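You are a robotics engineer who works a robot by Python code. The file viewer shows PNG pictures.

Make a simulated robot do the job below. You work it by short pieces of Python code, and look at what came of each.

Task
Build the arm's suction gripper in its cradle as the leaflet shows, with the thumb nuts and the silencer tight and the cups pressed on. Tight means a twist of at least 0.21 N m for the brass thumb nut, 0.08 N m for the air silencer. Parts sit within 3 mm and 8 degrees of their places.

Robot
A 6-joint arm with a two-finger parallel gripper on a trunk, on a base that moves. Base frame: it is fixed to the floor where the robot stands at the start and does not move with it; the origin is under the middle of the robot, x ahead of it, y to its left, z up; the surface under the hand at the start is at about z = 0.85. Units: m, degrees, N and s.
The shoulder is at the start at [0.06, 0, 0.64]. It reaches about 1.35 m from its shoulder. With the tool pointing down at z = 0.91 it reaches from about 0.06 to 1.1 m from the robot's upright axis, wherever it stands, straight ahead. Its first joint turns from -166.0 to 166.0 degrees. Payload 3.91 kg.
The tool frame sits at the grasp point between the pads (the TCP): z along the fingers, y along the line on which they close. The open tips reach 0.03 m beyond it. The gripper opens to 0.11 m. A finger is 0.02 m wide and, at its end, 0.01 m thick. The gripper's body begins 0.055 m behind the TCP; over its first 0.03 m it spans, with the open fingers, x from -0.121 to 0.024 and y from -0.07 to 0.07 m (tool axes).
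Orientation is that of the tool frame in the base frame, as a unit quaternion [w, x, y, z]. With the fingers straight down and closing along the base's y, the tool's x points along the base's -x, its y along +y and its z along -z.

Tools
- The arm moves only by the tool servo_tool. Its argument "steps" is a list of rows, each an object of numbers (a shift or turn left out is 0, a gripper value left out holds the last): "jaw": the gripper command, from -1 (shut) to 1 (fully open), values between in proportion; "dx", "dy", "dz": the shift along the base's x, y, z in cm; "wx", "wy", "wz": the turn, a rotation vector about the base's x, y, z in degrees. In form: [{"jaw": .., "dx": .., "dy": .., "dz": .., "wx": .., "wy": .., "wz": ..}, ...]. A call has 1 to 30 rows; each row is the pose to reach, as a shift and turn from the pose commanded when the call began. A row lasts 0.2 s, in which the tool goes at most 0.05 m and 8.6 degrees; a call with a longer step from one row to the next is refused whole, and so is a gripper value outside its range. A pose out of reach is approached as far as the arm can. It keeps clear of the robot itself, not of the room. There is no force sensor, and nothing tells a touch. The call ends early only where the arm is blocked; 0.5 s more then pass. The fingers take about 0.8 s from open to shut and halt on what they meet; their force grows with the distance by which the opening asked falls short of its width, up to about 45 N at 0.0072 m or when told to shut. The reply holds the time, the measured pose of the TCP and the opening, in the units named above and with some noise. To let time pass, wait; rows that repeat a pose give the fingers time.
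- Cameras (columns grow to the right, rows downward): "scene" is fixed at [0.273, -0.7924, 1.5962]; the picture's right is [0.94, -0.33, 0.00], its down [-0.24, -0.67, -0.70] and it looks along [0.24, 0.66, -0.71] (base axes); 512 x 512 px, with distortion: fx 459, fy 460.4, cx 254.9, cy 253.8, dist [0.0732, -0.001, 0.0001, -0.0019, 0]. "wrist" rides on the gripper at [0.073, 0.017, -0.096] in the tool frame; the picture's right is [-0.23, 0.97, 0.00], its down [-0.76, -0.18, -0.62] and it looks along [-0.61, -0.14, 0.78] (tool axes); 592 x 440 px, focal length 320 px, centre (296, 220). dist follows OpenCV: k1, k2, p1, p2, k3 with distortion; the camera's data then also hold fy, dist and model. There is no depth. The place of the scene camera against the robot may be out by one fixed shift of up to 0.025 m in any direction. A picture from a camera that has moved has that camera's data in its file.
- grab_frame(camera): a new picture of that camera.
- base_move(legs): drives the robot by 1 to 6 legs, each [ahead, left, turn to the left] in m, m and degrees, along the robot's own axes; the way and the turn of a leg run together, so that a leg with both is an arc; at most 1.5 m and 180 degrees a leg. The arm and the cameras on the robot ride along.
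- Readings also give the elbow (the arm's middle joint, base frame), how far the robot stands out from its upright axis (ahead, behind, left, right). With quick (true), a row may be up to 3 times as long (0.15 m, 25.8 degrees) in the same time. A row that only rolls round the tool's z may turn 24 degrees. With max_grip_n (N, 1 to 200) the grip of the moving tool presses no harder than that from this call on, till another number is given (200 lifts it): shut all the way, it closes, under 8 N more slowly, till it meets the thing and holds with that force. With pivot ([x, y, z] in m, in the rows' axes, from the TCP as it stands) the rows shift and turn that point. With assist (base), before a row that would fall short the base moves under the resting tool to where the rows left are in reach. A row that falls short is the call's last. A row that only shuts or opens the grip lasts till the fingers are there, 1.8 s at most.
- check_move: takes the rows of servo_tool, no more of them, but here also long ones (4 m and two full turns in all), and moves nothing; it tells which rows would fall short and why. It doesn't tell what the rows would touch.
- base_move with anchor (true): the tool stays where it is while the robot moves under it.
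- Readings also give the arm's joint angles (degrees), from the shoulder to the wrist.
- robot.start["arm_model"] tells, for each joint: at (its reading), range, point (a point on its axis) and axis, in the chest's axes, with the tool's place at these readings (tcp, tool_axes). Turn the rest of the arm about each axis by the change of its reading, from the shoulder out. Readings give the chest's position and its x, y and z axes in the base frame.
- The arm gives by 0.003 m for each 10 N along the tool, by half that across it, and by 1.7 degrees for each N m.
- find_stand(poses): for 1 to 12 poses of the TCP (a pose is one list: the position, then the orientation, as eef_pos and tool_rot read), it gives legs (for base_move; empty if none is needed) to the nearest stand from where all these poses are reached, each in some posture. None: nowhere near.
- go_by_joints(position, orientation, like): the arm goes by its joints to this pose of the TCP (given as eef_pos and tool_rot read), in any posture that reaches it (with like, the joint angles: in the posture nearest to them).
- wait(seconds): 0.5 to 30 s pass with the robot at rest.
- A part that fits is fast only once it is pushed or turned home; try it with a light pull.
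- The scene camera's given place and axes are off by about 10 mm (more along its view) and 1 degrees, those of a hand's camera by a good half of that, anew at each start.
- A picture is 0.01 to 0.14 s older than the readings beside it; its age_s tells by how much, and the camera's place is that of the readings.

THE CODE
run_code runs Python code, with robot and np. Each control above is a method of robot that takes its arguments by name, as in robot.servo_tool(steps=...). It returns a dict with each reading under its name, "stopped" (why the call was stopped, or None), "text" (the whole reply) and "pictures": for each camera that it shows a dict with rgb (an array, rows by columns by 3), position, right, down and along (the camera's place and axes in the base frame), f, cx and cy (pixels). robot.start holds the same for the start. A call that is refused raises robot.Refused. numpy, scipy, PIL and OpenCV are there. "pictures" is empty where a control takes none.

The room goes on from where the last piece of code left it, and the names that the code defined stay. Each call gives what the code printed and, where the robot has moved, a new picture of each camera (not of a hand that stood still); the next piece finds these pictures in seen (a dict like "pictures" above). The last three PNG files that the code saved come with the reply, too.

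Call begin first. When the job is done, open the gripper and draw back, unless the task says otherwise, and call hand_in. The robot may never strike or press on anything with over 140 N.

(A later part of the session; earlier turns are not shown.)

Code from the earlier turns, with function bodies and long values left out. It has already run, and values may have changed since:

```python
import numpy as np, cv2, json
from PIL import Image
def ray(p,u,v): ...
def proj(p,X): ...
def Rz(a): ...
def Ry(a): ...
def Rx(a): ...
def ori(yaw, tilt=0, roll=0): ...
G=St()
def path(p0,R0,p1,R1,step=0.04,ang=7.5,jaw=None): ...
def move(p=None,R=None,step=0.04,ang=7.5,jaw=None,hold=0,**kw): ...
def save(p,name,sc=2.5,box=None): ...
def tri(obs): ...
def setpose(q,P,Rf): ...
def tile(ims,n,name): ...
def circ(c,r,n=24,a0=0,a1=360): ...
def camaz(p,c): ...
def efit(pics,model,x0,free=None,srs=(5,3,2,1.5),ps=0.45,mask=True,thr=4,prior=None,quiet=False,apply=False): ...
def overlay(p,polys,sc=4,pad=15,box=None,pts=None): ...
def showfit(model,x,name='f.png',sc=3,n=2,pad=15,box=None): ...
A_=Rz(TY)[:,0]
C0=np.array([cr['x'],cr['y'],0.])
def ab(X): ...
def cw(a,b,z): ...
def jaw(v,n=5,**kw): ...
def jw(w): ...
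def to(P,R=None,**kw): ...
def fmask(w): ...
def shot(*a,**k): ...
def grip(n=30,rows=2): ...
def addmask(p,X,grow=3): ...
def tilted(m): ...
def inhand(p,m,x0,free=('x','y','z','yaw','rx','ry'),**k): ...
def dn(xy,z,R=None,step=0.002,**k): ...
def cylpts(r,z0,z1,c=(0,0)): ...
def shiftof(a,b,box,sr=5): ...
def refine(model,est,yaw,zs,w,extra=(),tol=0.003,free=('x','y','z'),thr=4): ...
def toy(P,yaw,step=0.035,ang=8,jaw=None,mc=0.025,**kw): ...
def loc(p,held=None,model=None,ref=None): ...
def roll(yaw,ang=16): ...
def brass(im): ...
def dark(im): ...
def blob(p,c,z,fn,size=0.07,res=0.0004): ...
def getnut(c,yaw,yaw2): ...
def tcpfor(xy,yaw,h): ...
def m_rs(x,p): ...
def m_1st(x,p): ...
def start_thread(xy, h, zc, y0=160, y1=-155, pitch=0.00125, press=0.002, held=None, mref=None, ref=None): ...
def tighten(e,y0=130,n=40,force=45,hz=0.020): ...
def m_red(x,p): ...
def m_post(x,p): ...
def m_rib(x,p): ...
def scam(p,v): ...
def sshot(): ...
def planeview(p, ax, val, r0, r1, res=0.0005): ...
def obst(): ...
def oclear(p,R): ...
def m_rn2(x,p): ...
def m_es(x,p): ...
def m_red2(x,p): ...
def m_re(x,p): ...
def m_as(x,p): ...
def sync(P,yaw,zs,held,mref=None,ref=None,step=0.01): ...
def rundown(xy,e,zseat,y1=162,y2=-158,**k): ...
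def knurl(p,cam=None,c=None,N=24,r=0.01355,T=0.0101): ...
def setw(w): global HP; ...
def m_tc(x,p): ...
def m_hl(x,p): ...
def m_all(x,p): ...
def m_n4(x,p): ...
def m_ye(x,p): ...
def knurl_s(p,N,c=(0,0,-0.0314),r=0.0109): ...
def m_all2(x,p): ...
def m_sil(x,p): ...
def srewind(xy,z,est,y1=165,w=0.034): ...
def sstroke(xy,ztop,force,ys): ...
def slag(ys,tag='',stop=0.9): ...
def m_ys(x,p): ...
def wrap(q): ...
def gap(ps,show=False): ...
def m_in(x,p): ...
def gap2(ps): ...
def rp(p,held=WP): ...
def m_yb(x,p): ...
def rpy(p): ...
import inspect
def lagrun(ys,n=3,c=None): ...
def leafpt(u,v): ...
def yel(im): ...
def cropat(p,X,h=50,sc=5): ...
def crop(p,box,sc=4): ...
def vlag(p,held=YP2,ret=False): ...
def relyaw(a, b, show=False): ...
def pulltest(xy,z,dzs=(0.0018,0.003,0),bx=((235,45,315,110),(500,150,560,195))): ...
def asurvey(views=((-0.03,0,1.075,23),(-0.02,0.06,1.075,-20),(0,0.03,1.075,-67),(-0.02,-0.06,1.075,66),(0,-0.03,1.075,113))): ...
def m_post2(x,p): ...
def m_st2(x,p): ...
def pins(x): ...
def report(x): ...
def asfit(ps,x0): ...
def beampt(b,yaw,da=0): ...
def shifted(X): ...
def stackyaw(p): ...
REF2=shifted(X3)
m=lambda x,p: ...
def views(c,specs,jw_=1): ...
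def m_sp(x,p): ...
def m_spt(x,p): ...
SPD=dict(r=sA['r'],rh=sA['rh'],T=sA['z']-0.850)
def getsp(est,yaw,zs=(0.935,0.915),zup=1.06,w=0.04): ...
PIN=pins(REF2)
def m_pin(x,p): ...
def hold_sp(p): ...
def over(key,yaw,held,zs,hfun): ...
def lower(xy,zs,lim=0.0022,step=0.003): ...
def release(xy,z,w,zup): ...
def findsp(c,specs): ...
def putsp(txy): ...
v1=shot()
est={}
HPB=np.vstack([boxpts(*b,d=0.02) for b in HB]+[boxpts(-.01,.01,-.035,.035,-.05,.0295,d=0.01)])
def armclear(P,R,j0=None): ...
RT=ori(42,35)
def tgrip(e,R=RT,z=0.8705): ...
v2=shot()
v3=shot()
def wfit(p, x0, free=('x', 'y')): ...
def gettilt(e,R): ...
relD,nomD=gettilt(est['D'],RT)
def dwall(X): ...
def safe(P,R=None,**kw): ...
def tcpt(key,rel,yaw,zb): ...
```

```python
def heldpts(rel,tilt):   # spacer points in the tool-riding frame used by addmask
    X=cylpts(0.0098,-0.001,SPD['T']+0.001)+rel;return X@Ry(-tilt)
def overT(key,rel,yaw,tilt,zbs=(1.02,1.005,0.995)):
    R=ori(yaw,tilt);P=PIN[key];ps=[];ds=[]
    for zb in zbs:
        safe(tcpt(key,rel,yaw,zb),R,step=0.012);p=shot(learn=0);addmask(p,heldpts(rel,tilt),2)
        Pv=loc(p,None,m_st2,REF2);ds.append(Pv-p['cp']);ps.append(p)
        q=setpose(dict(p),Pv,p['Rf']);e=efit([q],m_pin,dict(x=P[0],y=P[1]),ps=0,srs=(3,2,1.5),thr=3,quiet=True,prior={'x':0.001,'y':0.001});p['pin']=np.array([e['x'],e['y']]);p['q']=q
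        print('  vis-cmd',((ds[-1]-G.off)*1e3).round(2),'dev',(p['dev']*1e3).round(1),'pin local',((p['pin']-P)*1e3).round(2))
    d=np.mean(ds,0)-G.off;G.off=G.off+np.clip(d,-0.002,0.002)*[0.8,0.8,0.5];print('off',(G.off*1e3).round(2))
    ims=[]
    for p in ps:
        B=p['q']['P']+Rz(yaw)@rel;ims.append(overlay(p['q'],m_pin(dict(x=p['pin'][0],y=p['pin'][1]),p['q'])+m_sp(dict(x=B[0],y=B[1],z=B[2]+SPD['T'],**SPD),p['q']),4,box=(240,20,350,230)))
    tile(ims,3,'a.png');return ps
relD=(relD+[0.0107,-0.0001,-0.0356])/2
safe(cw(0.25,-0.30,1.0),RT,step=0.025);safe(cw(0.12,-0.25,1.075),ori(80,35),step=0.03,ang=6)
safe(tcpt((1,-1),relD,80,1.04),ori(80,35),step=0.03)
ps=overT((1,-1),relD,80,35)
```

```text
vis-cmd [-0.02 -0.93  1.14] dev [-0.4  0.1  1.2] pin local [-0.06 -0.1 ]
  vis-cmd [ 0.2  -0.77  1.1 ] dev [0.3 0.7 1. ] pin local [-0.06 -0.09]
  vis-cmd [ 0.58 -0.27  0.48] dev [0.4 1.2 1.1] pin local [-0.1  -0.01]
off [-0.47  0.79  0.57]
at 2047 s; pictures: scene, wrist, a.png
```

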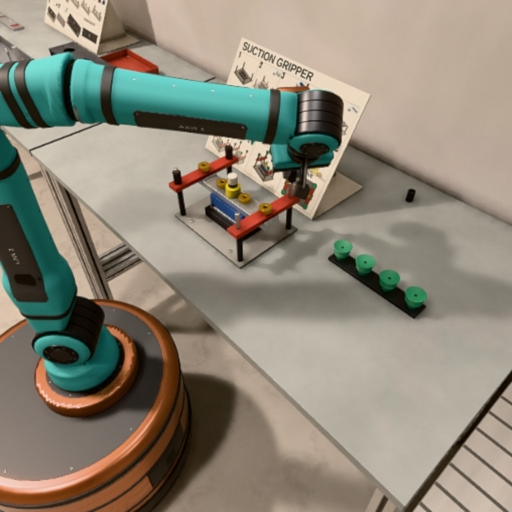

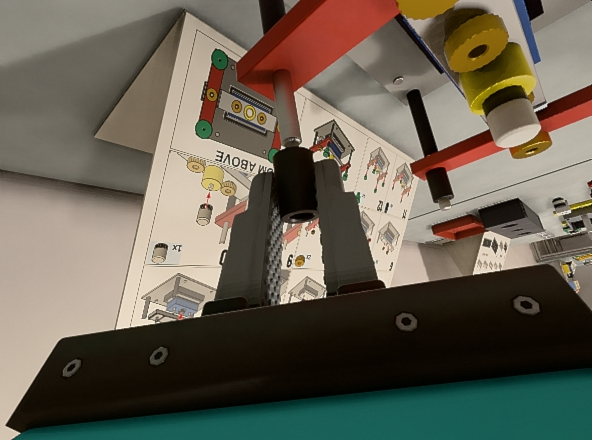

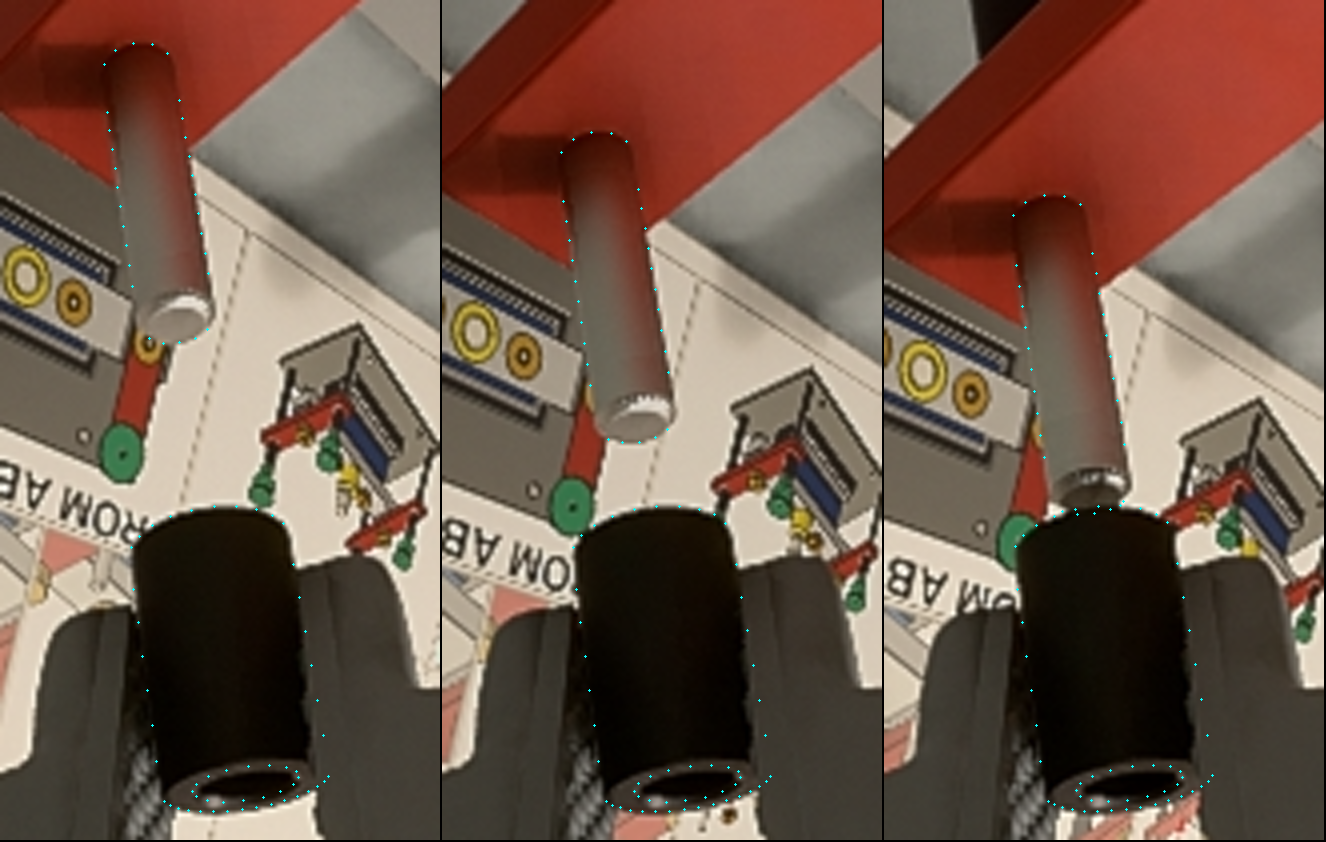

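```python
def putT(key,rel,yaw,tilt):
    P=tcpt(key,rel,yaw,0.0);h=P[2];xy=P[:2]
    ok,p=lower(xy,[z+h for z in(0.991,0.987,0.9845,0.982,0.978,0.967,0.957,0.952)],lim=0.0027)
    assert ok
    for z in(0.9485+h,0.9465+h): p=dn(xy,z)
    zc=z+p['dev'][2];print('contact: spacer bottom',zc-h);assert abs(zc-h-0.949)<0.0025
    to([*xy,zc-0.0004],step=0.003);jaw(jw(0.04),5);p=shot(learn=0,wait=0.5)
    to([*xy,zc+0.075],step=0.015);return p
p=putT((1,-1),relD,80,35);save(p,'a.png',1.5)
```

```text
z 1026.6 dev [-0.1  1.3  0.1] rot [-0.03  0.24  0.09] w 0.0173
z 1022.6 dev [0.3 1.4 0.3] rot [-0.04  0.21  0.02] w 0.0173
z 1020.1 dev [-0.7  0.9  0.4] rot [-0.02  0.24  0.09] w 0.0173
z 1017.6 dev [ 0.5  1.3 -0.1] rot [-0.1   0.23  0.11] w 0.0173
z 1013.6 dev [0.2 1.5 0.7] rot [-0.13  0.31  0.11] w 0.0173
z 1002.6 dev [0.8 1.2 0.6] rot [-0.09  0.22  0.14] w 0.0173
z 992.6 dev [-0.6  0.5  0.7] rot [-0.06  0.19  0.13] w 0.0173
z 987.6 dev [ 0.1  1.6 -0.5] rot [-0.09  0.28  0.09] w 0.0173
z 984.1 dev [0.4 0.  1.5] rot [0.11 0.19 0.06] w 0.0173
z 982.1 dev [0.4 0.  3.4] rot [0.2  0.12 0.05] w 0.0173
contact: spacer bottom 0.949913091129358
at 2066 s; pictures: scene, wrist, a.png
```

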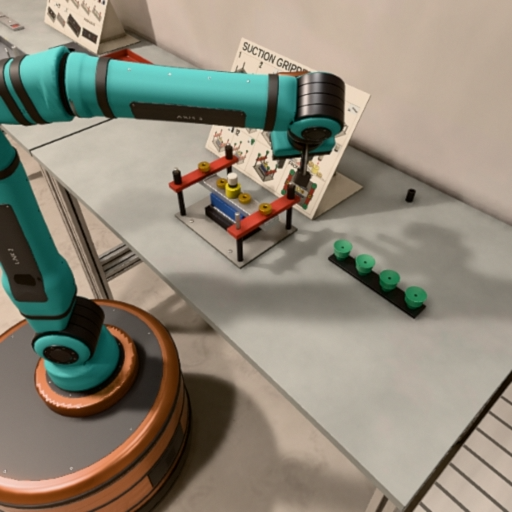

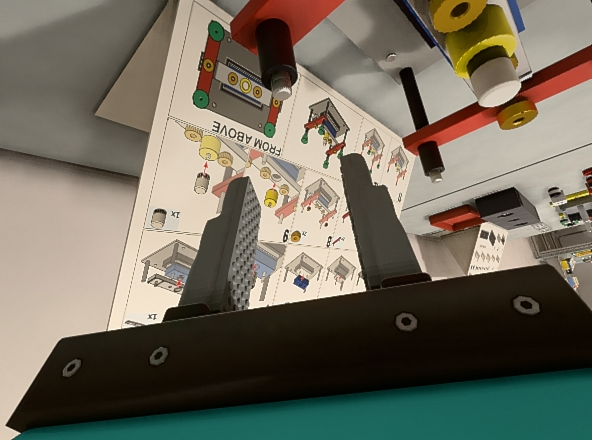

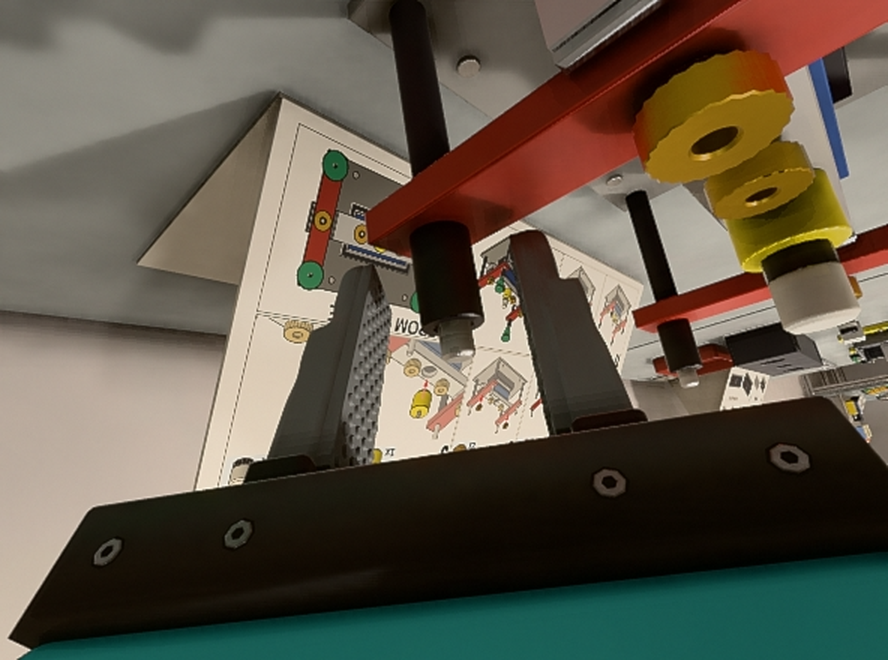

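```python
RT2=ori(42,45);Pg=tgrip(est['C'],RT2);print(armclear(Pg,RT2),dwall(Pg+HPB@RT2.T).min())
safe(cw(0.12,-0.25,1.075),ori(80,35),step=0.03);safe(cw(0.27,-0.28,1.0),RT2,step=0.03,ang=6)
safe(Pg+[0,0,0.07],RT2,step=0.025,jaw=jw(0.042))
relC,nomC=gettilt(est['C'],RT2);print(relC*1e3,nomC*1e3)
```

```text
({'table': 0.097, 'stack': 0.118, 'leaf': 0.146, 'hleaf': 0.087, 'low': 0.8557, 'hand': 145.9}, array([ 12.4103,  20.0684,   0.    ,  90.9999,  48.3338,  50.3343, -80.295 ])) 0.03695449780656063
w 0.0422 dev [ 0.2 -0.  -0.5]
w 0.0422 dev [-0.2  0.1 -0.5]
x=932.02±0.36  y=-62.82±0.34 | n [54, 53] mad 0.22 in 0.93
   shifts [[-0.36, 0.14, -0.81], [0.36, -0.13, -0.13]]
dev [1.2 0.7 0.1]
before grip [ 12.41   0.43 -33.62]
width 0.0172
gripped [ 12.22   0.42 -33.75] dev [1.1 0.5 0.5]
in-hand shift (np.float32(0.04), np.float32(-0.01), 0.99)
[ 12.222    0.4183 -33.7536] [ 13.0815  -0.     -33.5815]
at 2083 s; pictures: scene, wrist, f.png
```

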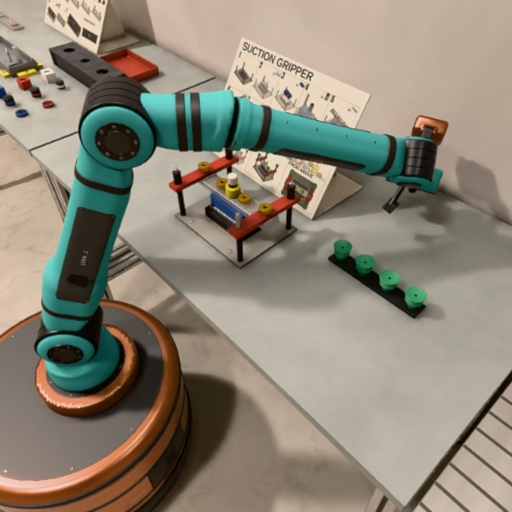

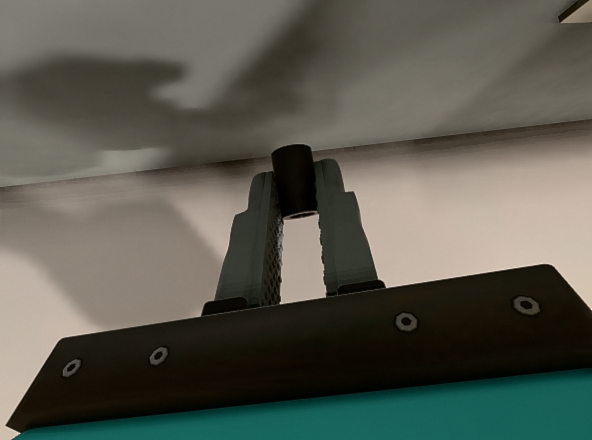

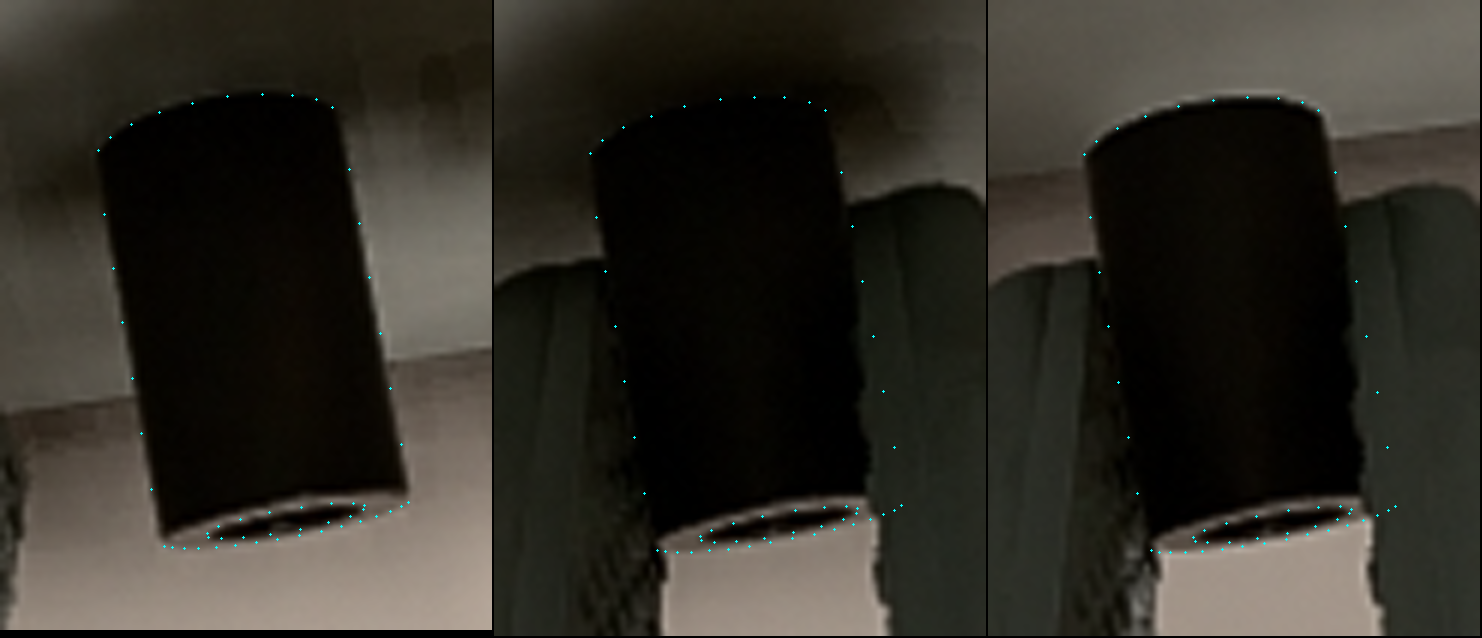

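```python
relC=np.array([0.0130,0.0002,-0.0337])
print(armclear(tcpt((-1,-1),relC,70,0.949),ori(70,45)))
safe(cw(0.27,-0.28,1.0),RT2,step=0.025);safe(cw(0.05,-0.25,1.075),ori(70,45),step=0.03,ang=6)
safe(tcpt((-1,-1),relC,70,1.04),ori(70,45),step=0.03)
ps=overT((-1,-1),relC,70,45)
```

```text
({'table': 0.179, 'stack': 0.206, 'leaf': 0.43, 'hleaf': 0.214, 'low': 0.9548, 'hand': 57.1}, array([  37.0734,  -13.9778,    0.    ,  118.9443,   42.5969,   90.9618, -112.6086]))
  vis-cmd [ 0.34 -0.66 -0.33] dev [ 1.4  0.7 -0.6] pin local [0.1  0.07]
  vis-cmd [-0.68 -0.26 -0.48] dev [0.  0.5 0.4] pin local [-0.13 -0.05]
  vis-cmd [-0.42 -0.22 -0.72] dev [0.1 1.6 0.1] pin local [-0.18 -0.08]
off [-0.67  0.5   0.13]
at 2095 s; pictures: scene, wrist, a.png
```

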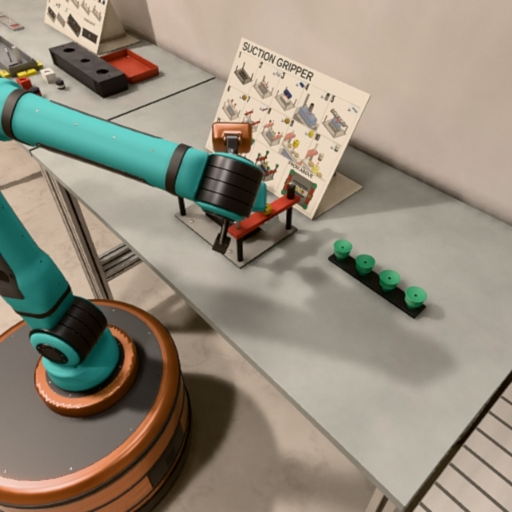

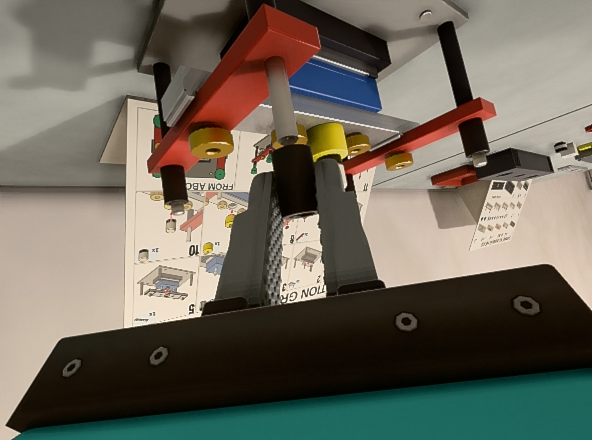

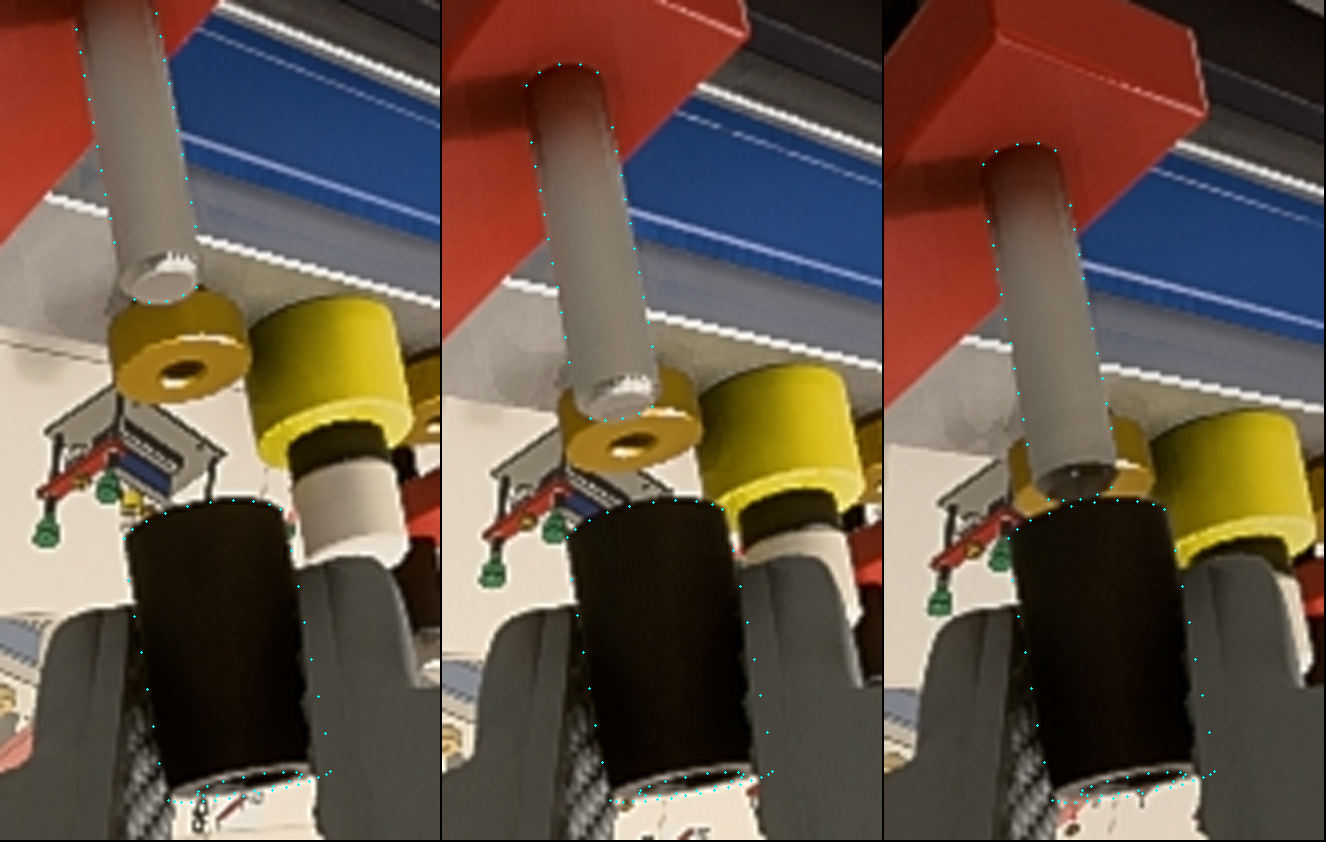

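```python
p=putT((-1,-1),relC,70,45);save(p,'a.png',1.5)
```

```text
z 1024.7 dev [-0.5  1.2  0.1] rot [ 0.05  0.34 -0.04] w 0.0172
z 1020.7 dev [-0.4  0.5  2.2] rot [ 0.06  0.31 -0.04] w 0.0172
z 1018.2 dev [-0.2 -0.6  0.8] rot [-0.11  0.34 -0.02] w 0.0172
z 1015.7 dev [-0.4 -0.2  0.9] rot [-0.16  0.14 -0.05] w 0.0172
z 1011.7 dev [-0.3  0.6  0.6] rot [-0.1   0.21 -0.01] w 0.0172
z 1000.7 dev [-0.2 -0.6  2. ] rot [-0.01  0.33  0.06] w 0.0172
z 990.7 dev [ 0.2 -0.4  0.9] rot [-0.01  0.36 -0.01] w 0.0172
z 985.7 dev [0.  0.6 0.6] rot [-0.03  0.27 -0.05] w 0.0172
z 982.2 dev [-0.2 -0.1  2.1] rot [0.11 0.2  0.04] w 0.0172
z 980.2 dev [-0.1 -0.3  4.6] rot [0.2  0.05 0.09] w 0.0172
contact: spacer bottom 0.9510578954052112
at 2113 s; pictures: scene, wrist, a.png
```

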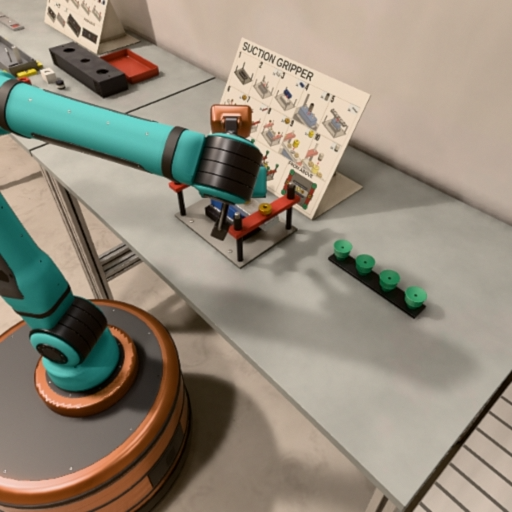

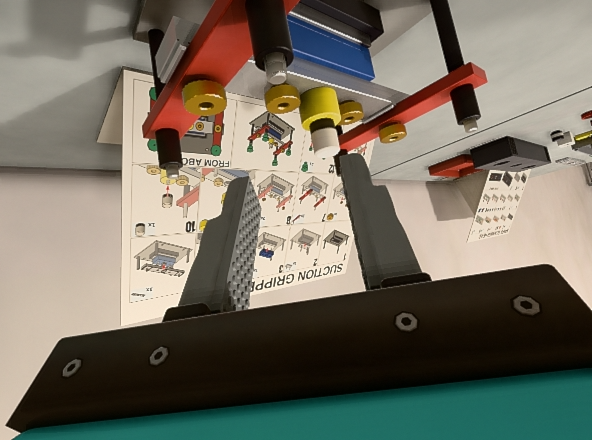

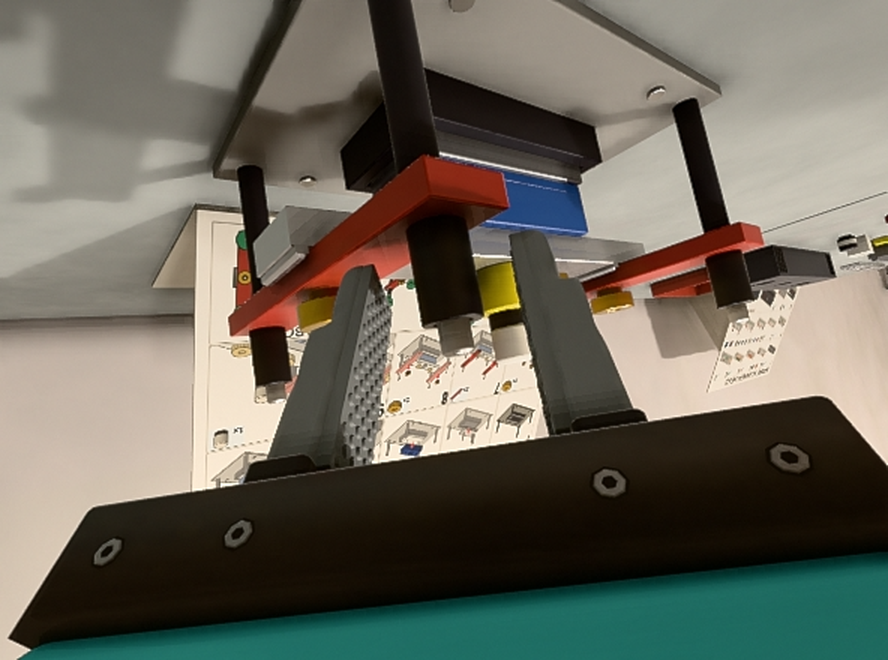

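```python
for k,P in PIN.items(): G.extra.append(cylpts(0.0095,0.955,0.979,P))
safe(cw(-0.06,-0.28,1.06),ori(23,45),step=0.03,ang=7,jaw=1)
safe(cw(0.03,-0.345,0.915),ori(23,48),step=0.025);cv_=[shot()]
save(cv_[0]['rgb'][::-1,::-1][170:440],'a.png',2.6)
safe(cw(0.08,-0.345,1.0),ori(23,10),step=0.025);cv_.append(shot())
safe(cw(0.10,-0.31,1.0),ori(-30,0),step=0.025);cv_.append(shot())
safe(cw(0.10,-0.30,0.99),ori(-67,0),step=0.025);cv_.append(shot())
tile([p['rgb'][:300] for p in cv_[1:]],2,'f.png')
```

```text
at 2126 s; pictures: scene, wrist, a.png, f.png
```

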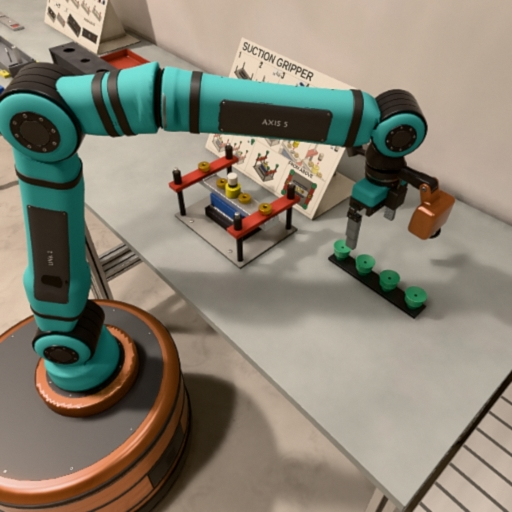

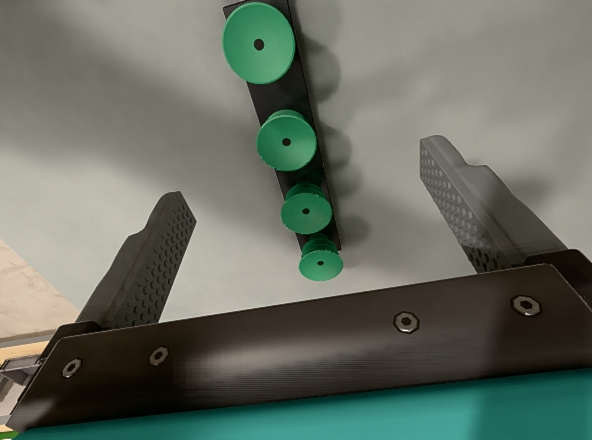

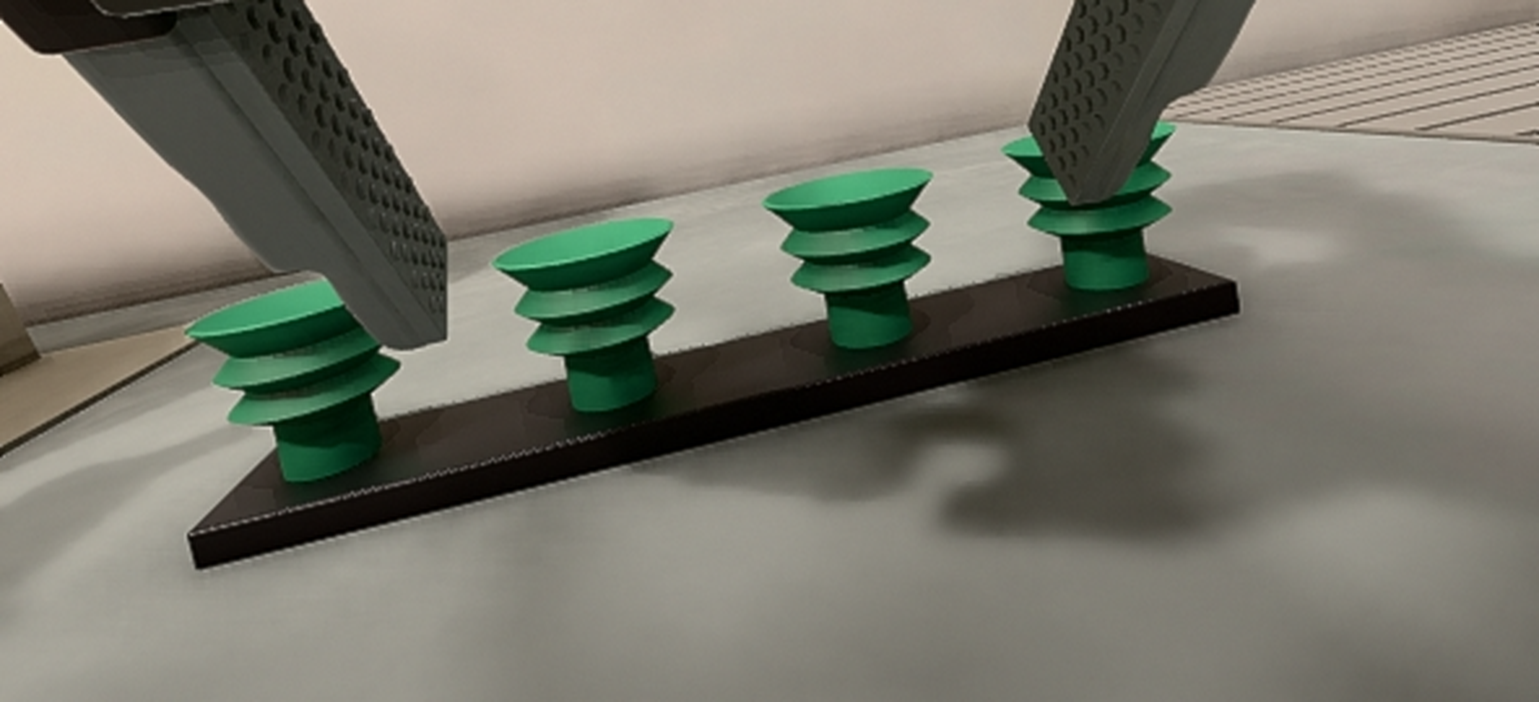

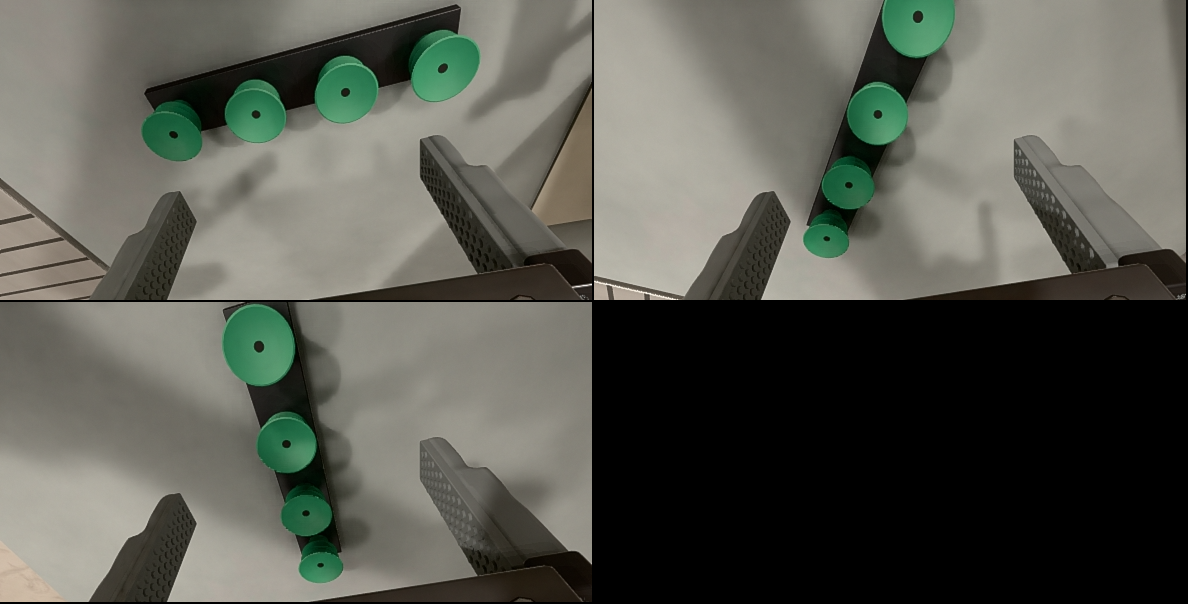

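```python
def green(im):
    h=cv2.cvtColor(im,cv2.COLOR_RGB2HSV);return (h[...,0]>60)&(h[...,0]<85)&(h[...,1]>90)
# centre holes give first guesses
P1=cv_[1];uvs=[(442,68),(345,92),(256,114),(173,134)];uv2=[(259,44),(286,142),(306,211),(320,263)]
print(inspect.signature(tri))
CUP=[]
for a,b in zip(uvs,uv2):
    o1,d1=ray(cv_[1],*a);o2,d2=ray(cv_[3],*b);t=np.linalg.lstsq(np.c_[d1,-d2],o2-o1,rcond=None)[0];X=(o1+t[0]*d1+o2+t[1]*d2)/2;CUP.append(X);print(X.round(4),ab(X))
def m_lip(x,p): return [circ([x['x'],x['y'],x['z']],x['r'],40)]
def m_lips(x,p):
    out=[]
    for i in range(4):
        c=np.array([x['x%d'%i],x['y%d'%i],x['z']]);az=camaz(p,c);out.append(circ(c,x['r'],24,az+70,az+290))
    return out
x0=dict(z=CUP[1][2]+0.006,r=0.019)
for i,X in enumerate(CUP): x0['x%d'%i]=X[0];x0['y%d'%i]=X[1]
cu=efit(cv_,m_lips,x0,srs=(8,6,4,2,1.5));showfit(m_lips,cu,sc=2,n=2,box=(60,0,520,290))
# side profile of the second cup: unwarp on the vertical plane through its axis
p=G.fit[0];c=np.array([cu['x1'],cu['y1'],0]);d=c[:2]-p['position'][:2];d/=np.linalg.norm(d);sd=np.array([-d[1],d[0],0])
S_,Z_=np.meshgrid(np.arange(0.03,-0.03,-0.0001),np.arange(0.91,0.845,-0.0001));X=c+S_.reshape(-1,1)*sd+Z_.reshape(-1,1)*[0,0,1]
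m=proj(p,X).astype(np.float32).reshape(*S_.shape,2);im=cv2.remap(p['rgb'],m[...,0],m[...,1],cv2.INTER_CUBIC)
for z in np.arange(0.85,0.91,0.005): k=int(round((0.91-z)/0.0001));cv2.line(im,(0,k),(25,k),(255,255,0),1);cv2.putText(im,'%.0f'%(z*1e3),(28,k+4),0,0.4,(255,255,0))
for s_ in np.arange(-0.025,0.026,0.005): k=int(round((0.03-s_)/0.0001));cv2.line(im,(k,0),(k,15),(255,0,0),1)
Image.fromarray(im).resize((1200,1300)).save('a.png');print(p['position'][2])
```

```text
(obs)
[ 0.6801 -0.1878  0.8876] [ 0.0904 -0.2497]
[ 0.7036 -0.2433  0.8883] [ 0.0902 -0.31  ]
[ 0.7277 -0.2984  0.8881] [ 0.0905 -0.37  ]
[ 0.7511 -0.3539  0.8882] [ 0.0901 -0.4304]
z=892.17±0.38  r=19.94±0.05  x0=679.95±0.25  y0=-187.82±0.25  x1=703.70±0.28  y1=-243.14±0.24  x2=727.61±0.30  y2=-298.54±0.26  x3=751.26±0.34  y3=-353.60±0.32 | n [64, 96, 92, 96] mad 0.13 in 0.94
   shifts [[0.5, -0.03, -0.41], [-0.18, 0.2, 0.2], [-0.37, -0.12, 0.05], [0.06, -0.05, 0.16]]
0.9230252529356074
at 2126 s; pictures: f.png, a.png
```

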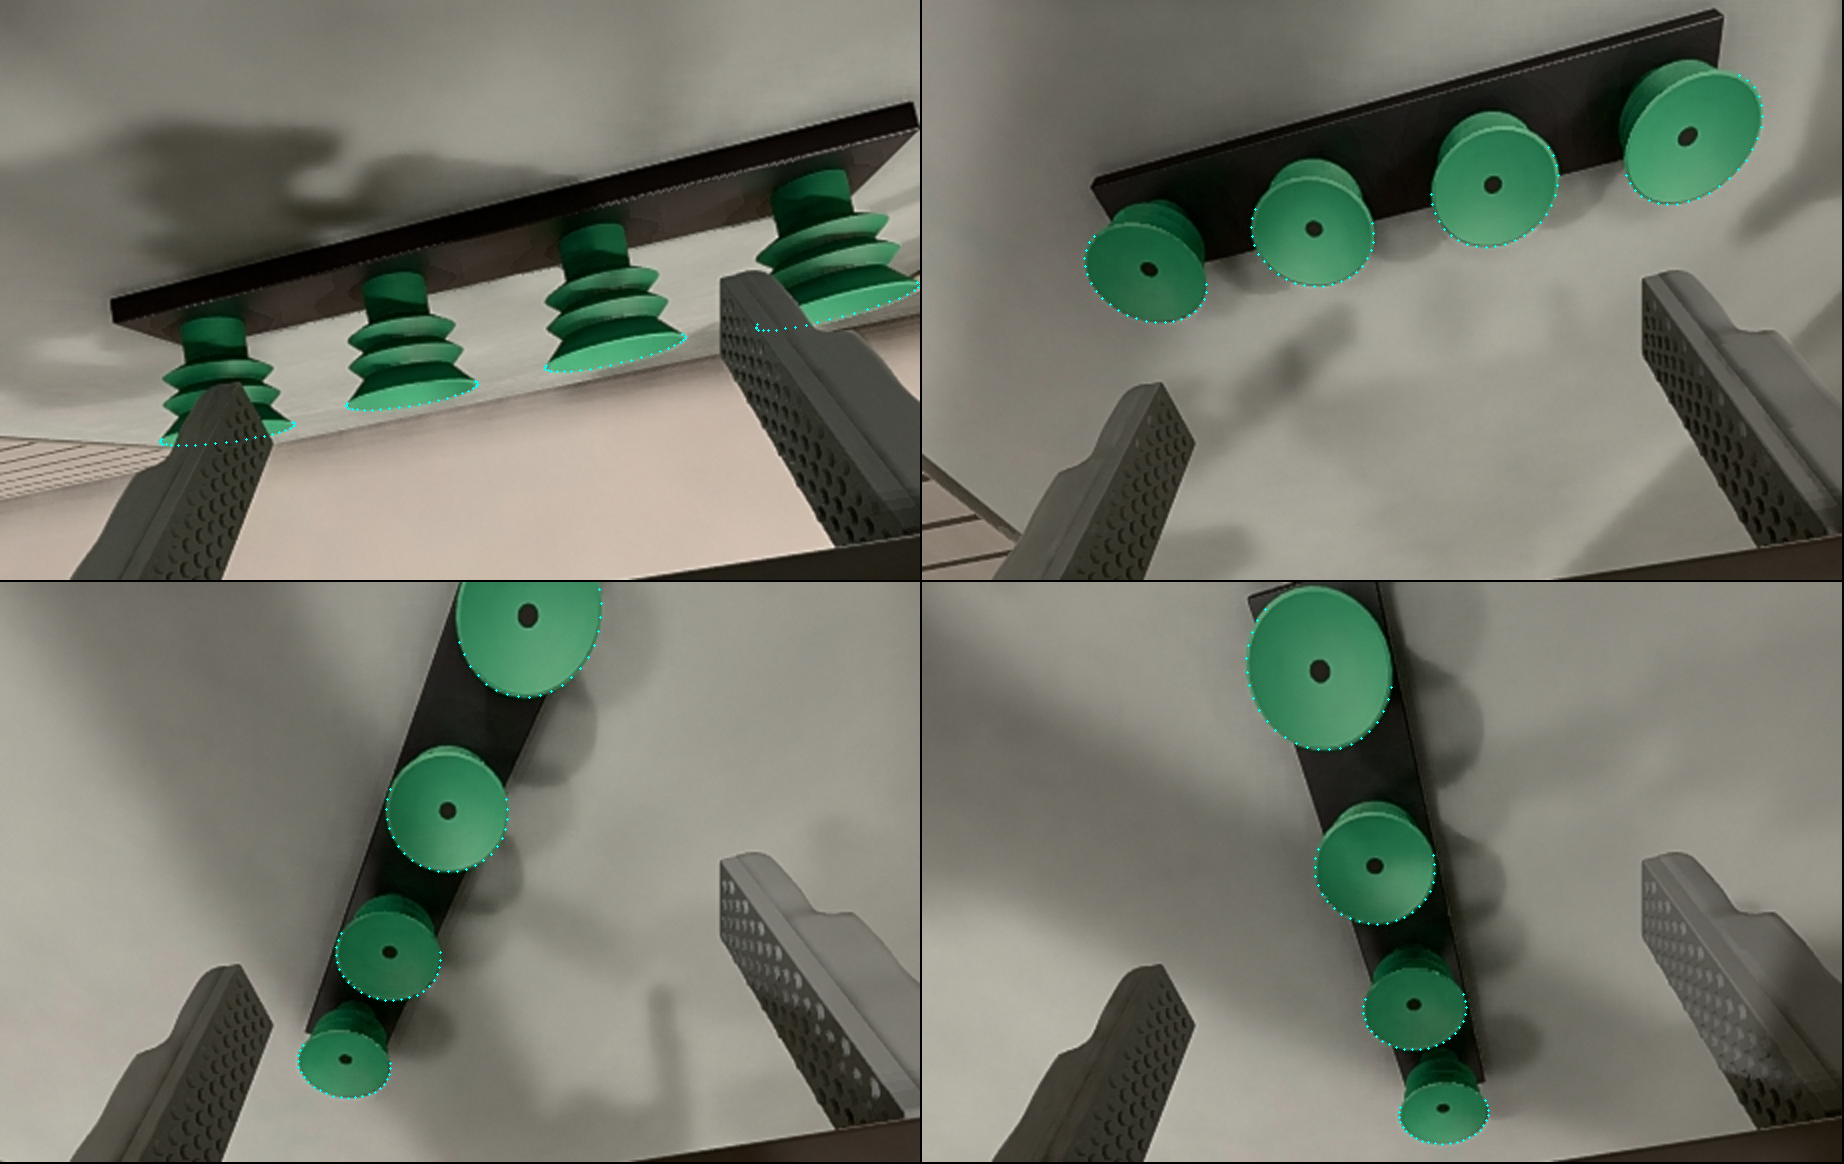

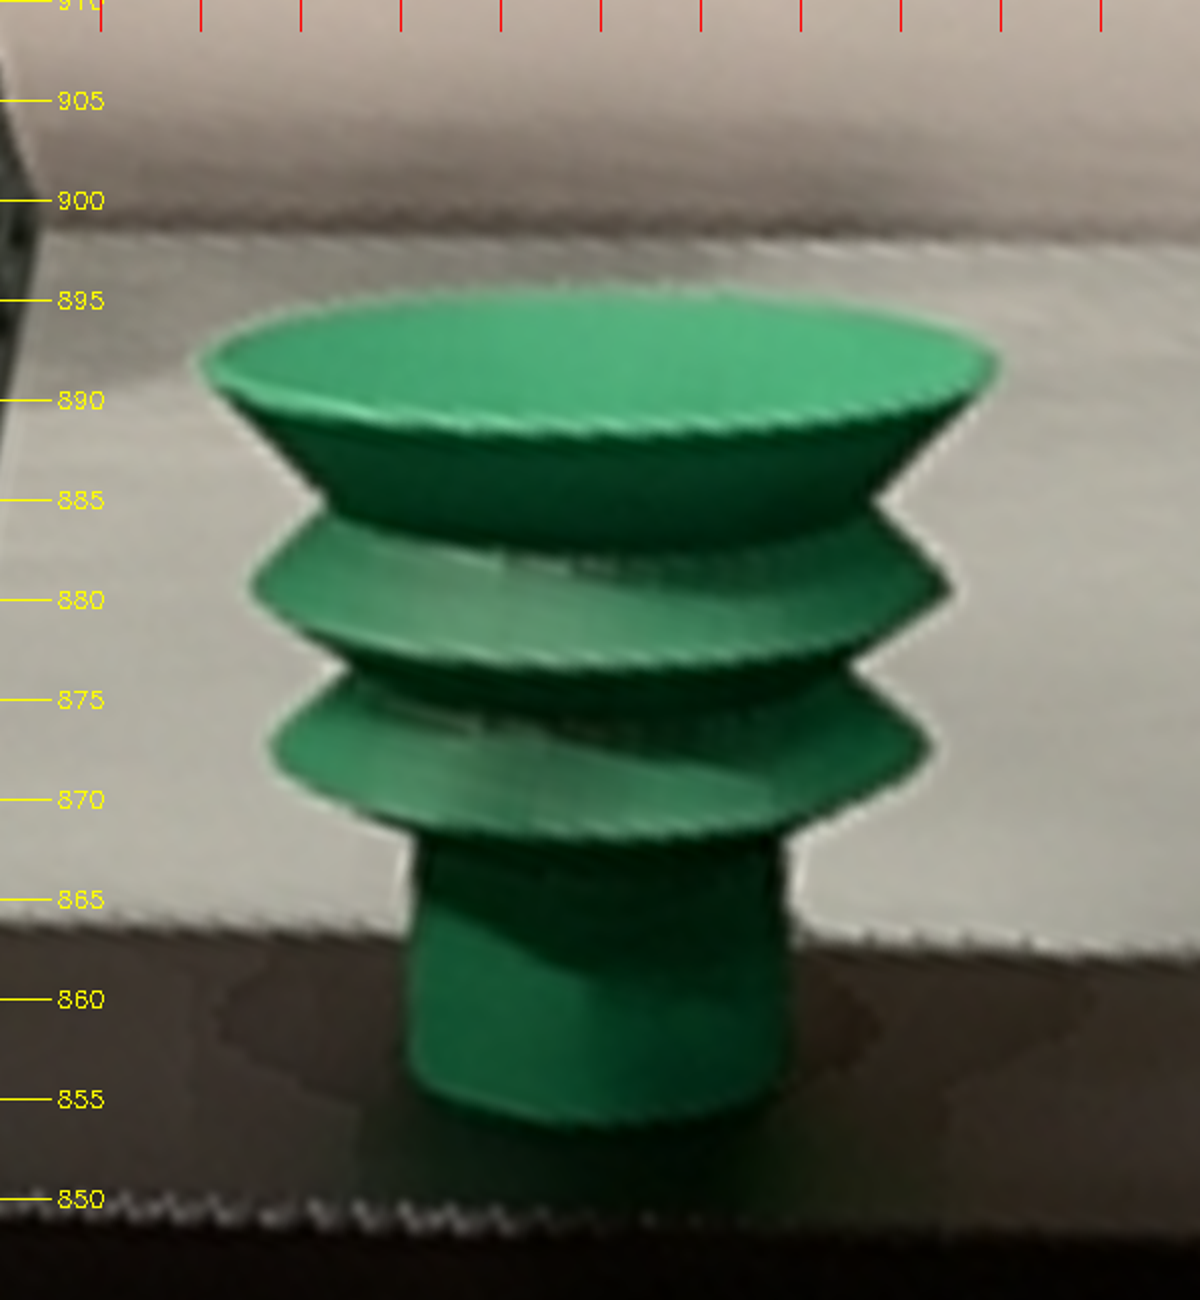

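```python
ZL=0.8918;ZGC=0.8975
def m_cup(x,p):
    c=np.array([x['x'],x['y'],x['z']]);az=camaz(p,c)
    return [circ(c,0.01994,28,az+75,az+285),circ(c,0.01994,10,az-50,az+50),circ(c-[0,0,0.0112],0.0175,8,az-38,az+38),circ(c-[0,0,0.0192],0.0165,8,az-35,az+35),circ(c-[0,0,x.get('dh',0.004)],0.0025,8)]
CUPH=np.vstack([cylpts(0.0205,-0.027,-0.004),cylpts(0.0105,-0.042,-0.03)])
def cupest(i): return dict(x=cu['x%d'%i],y=cu['y%d'%i],z=ZL)
setw(0.06);e=cupest(0);print([oclear([e['x'],e['y'],z],ori(-67)).min() for z in(0.8975,0.93,0.99)],armclear([e['x'],e['y'],ZGC],ori(-67)))
toy([e['x'],e['y'],0.99],-67,jaw=jw(0.058))
e,ps=refine(m_cup,e,-67,(0.945,0.925),0.058,free=('x','y'));showfit(m_cup,e,sc=5,n=2)
to([e['x'],e['y'],ZGC],step=0.007);c0=shot(learn=0);print('dev',(c0['dev']*1e3).round(1))
print('width',grip(15,3));c1=shot(learn=0,wait=0.5)
cs=[c0,c1]
for dz in(0.002,0.005): cs.append(dn([e['x'],e['y']],ZGC+dz))
tile([crop(p,(215,110,385,280),3) for p in cs],4,'a.png')
```

```text
[np.float64(34.4), np.float64(51.6), np.float64(99.9)] ({'table': 0.148, 'stack': 0.159, 'leaf': 0.214, 'hleaf': 0.083, 'low': 0.868, 'hand': 34.4}, array([ 16.8442,   6.3106,   0.    , 101.1932,  -0.0052,  72.4235,  50.1634]))
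x=680.22±0.32  y=-187.96±0.33 | n [60, 59] mad 0.14 in 0.87
   shifts [[0.03, -0.05, -0.3], [-0.03, 0.05, -0.57]]
dev [0.3 0.2 0. ]
width 0.0384
z 899.5 dev [0.3 0.4 0.9] rot [0.03 0.04 0.11] w 0.0384
z 902.5 dev [ 0.1 -0.6  0.3] rot [0.02 0.16 0.09] w 0.0384
at 2141 s; pictures: scene, wrist, f.png
```

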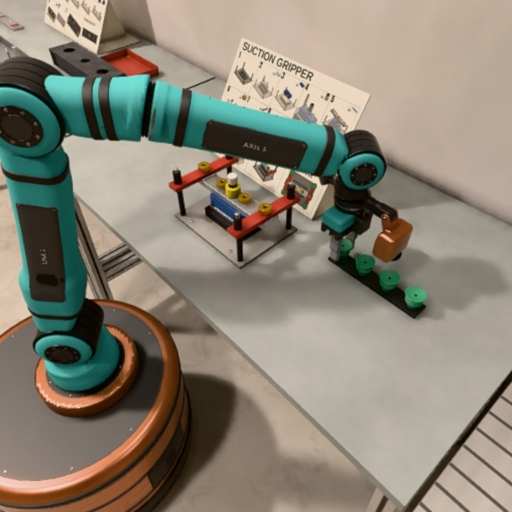

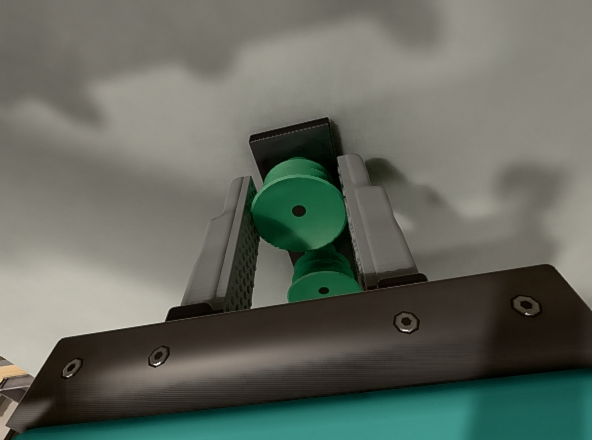

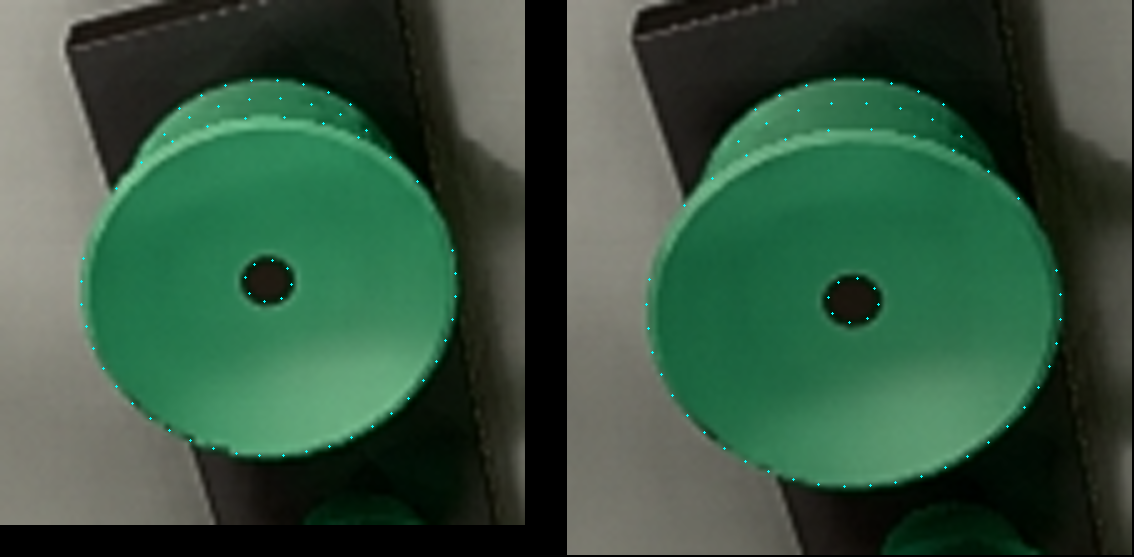

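```python
def m_cup(x,p):
    c=np.array([x['x'],x['y'],x['z']]);az=camaz(p,c)
    return [circ(c,0.01994,28,az+75,az+285),circ(c,0.01994,10,az-50,az+50),circ(c-[0,0,0.0112],0.0175,8,az-38,az+38),circ(c-[0,0,0.0192],0.0165,8,az-35,az+35),circ(c-[0,0,0.0041],0.00285,8)]
def hold_cup(p,quiet=True):
    h=inhand(p,m_cup,dict(x=0,y=0,z=ZL-ZGC),free=('x','y','z','rx','ry'),thr=3,quiet=quiet,prior={'z':0.0004,'rx':3,'ry':3})
    b=np.array([h['x'],h['y'],h['z']])+Rx(h['rx'])@Ry(h['ry'])@[0,0,-0.035];h['b']=b;return h
for dz in(0.012,0.03): cs.append(dn([e['x'],e['y']],ZGC+dz,step=0.005))
for p in cs:
    h=hold_cup(p,False);print('    neck bottom',(h['b']*1e3).round(2))
tile([crop(p,(215,70,385,280),2) for p in cs],6,'b.png');showfit(tilted(m_cup),h,name='c.png',sc=6,n=1)
```

```text
z 909.5 dev [-0.6 -0.4 -0.1] rot [0.06 0.1  0.11] w 0.0384
z 927.5 dev [-0.7  1.   0.2] rot [0.06 0.15 0.06] w 0.0384
rx=-0.62±0.38  ry=-0.07±0.25  x=0.23±0.12  y=-0.25±0.06  z=-4.74±0.18 | n [58] mad 0.18 in 1.00
    neck bottom [  0.27  -0.63 -39.74]
rx=-0.12±0.43  ry=-0.16±0.26  x=0.47±0.14  y=-0.03±0.07  z=-4.93±0.21 | n [48] mad 0.19 in 0.98
    neck bottom [  0.57  -0.1  -39.93]
rx=-0.16±0.43  ry=-0.13±0.26  x=0.49±0.14  y=-0.04±0.07  z=-4.98±0.22 | n [48] mad 0.16 in 0.96
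    neck bottom [  0.57  -0.14 -39.97]
rx=-0.13±0.43  ry=-0.14±0.26  x=0.48±0.14  y=-0.04±0.07  z=-4.97±0.22 | n [48] mad 0.17 in 0.94
    neck bottom [  0.57  -0.13 -39.97]
rx=-0.15±0.43  ry=-0.21±0.26  x=0.44±0.14  y=-0.03±0.07  z=-4.89±0.21 | n [48] mad 0.19 in 0.98
    neck bottom [  0.57  -0.12 -39.89]
rx=-0.94±0.45  ry=-0.07±0.27  x=0.66±0.14  y=-0.13±0.08  z=-5.27±0.22 | n [46] mad 0.21 in 0.89
    neck bottom [  0.7   -0.7  -40.27]
at 2145 s; pictures: scene, wrist, c.png
```

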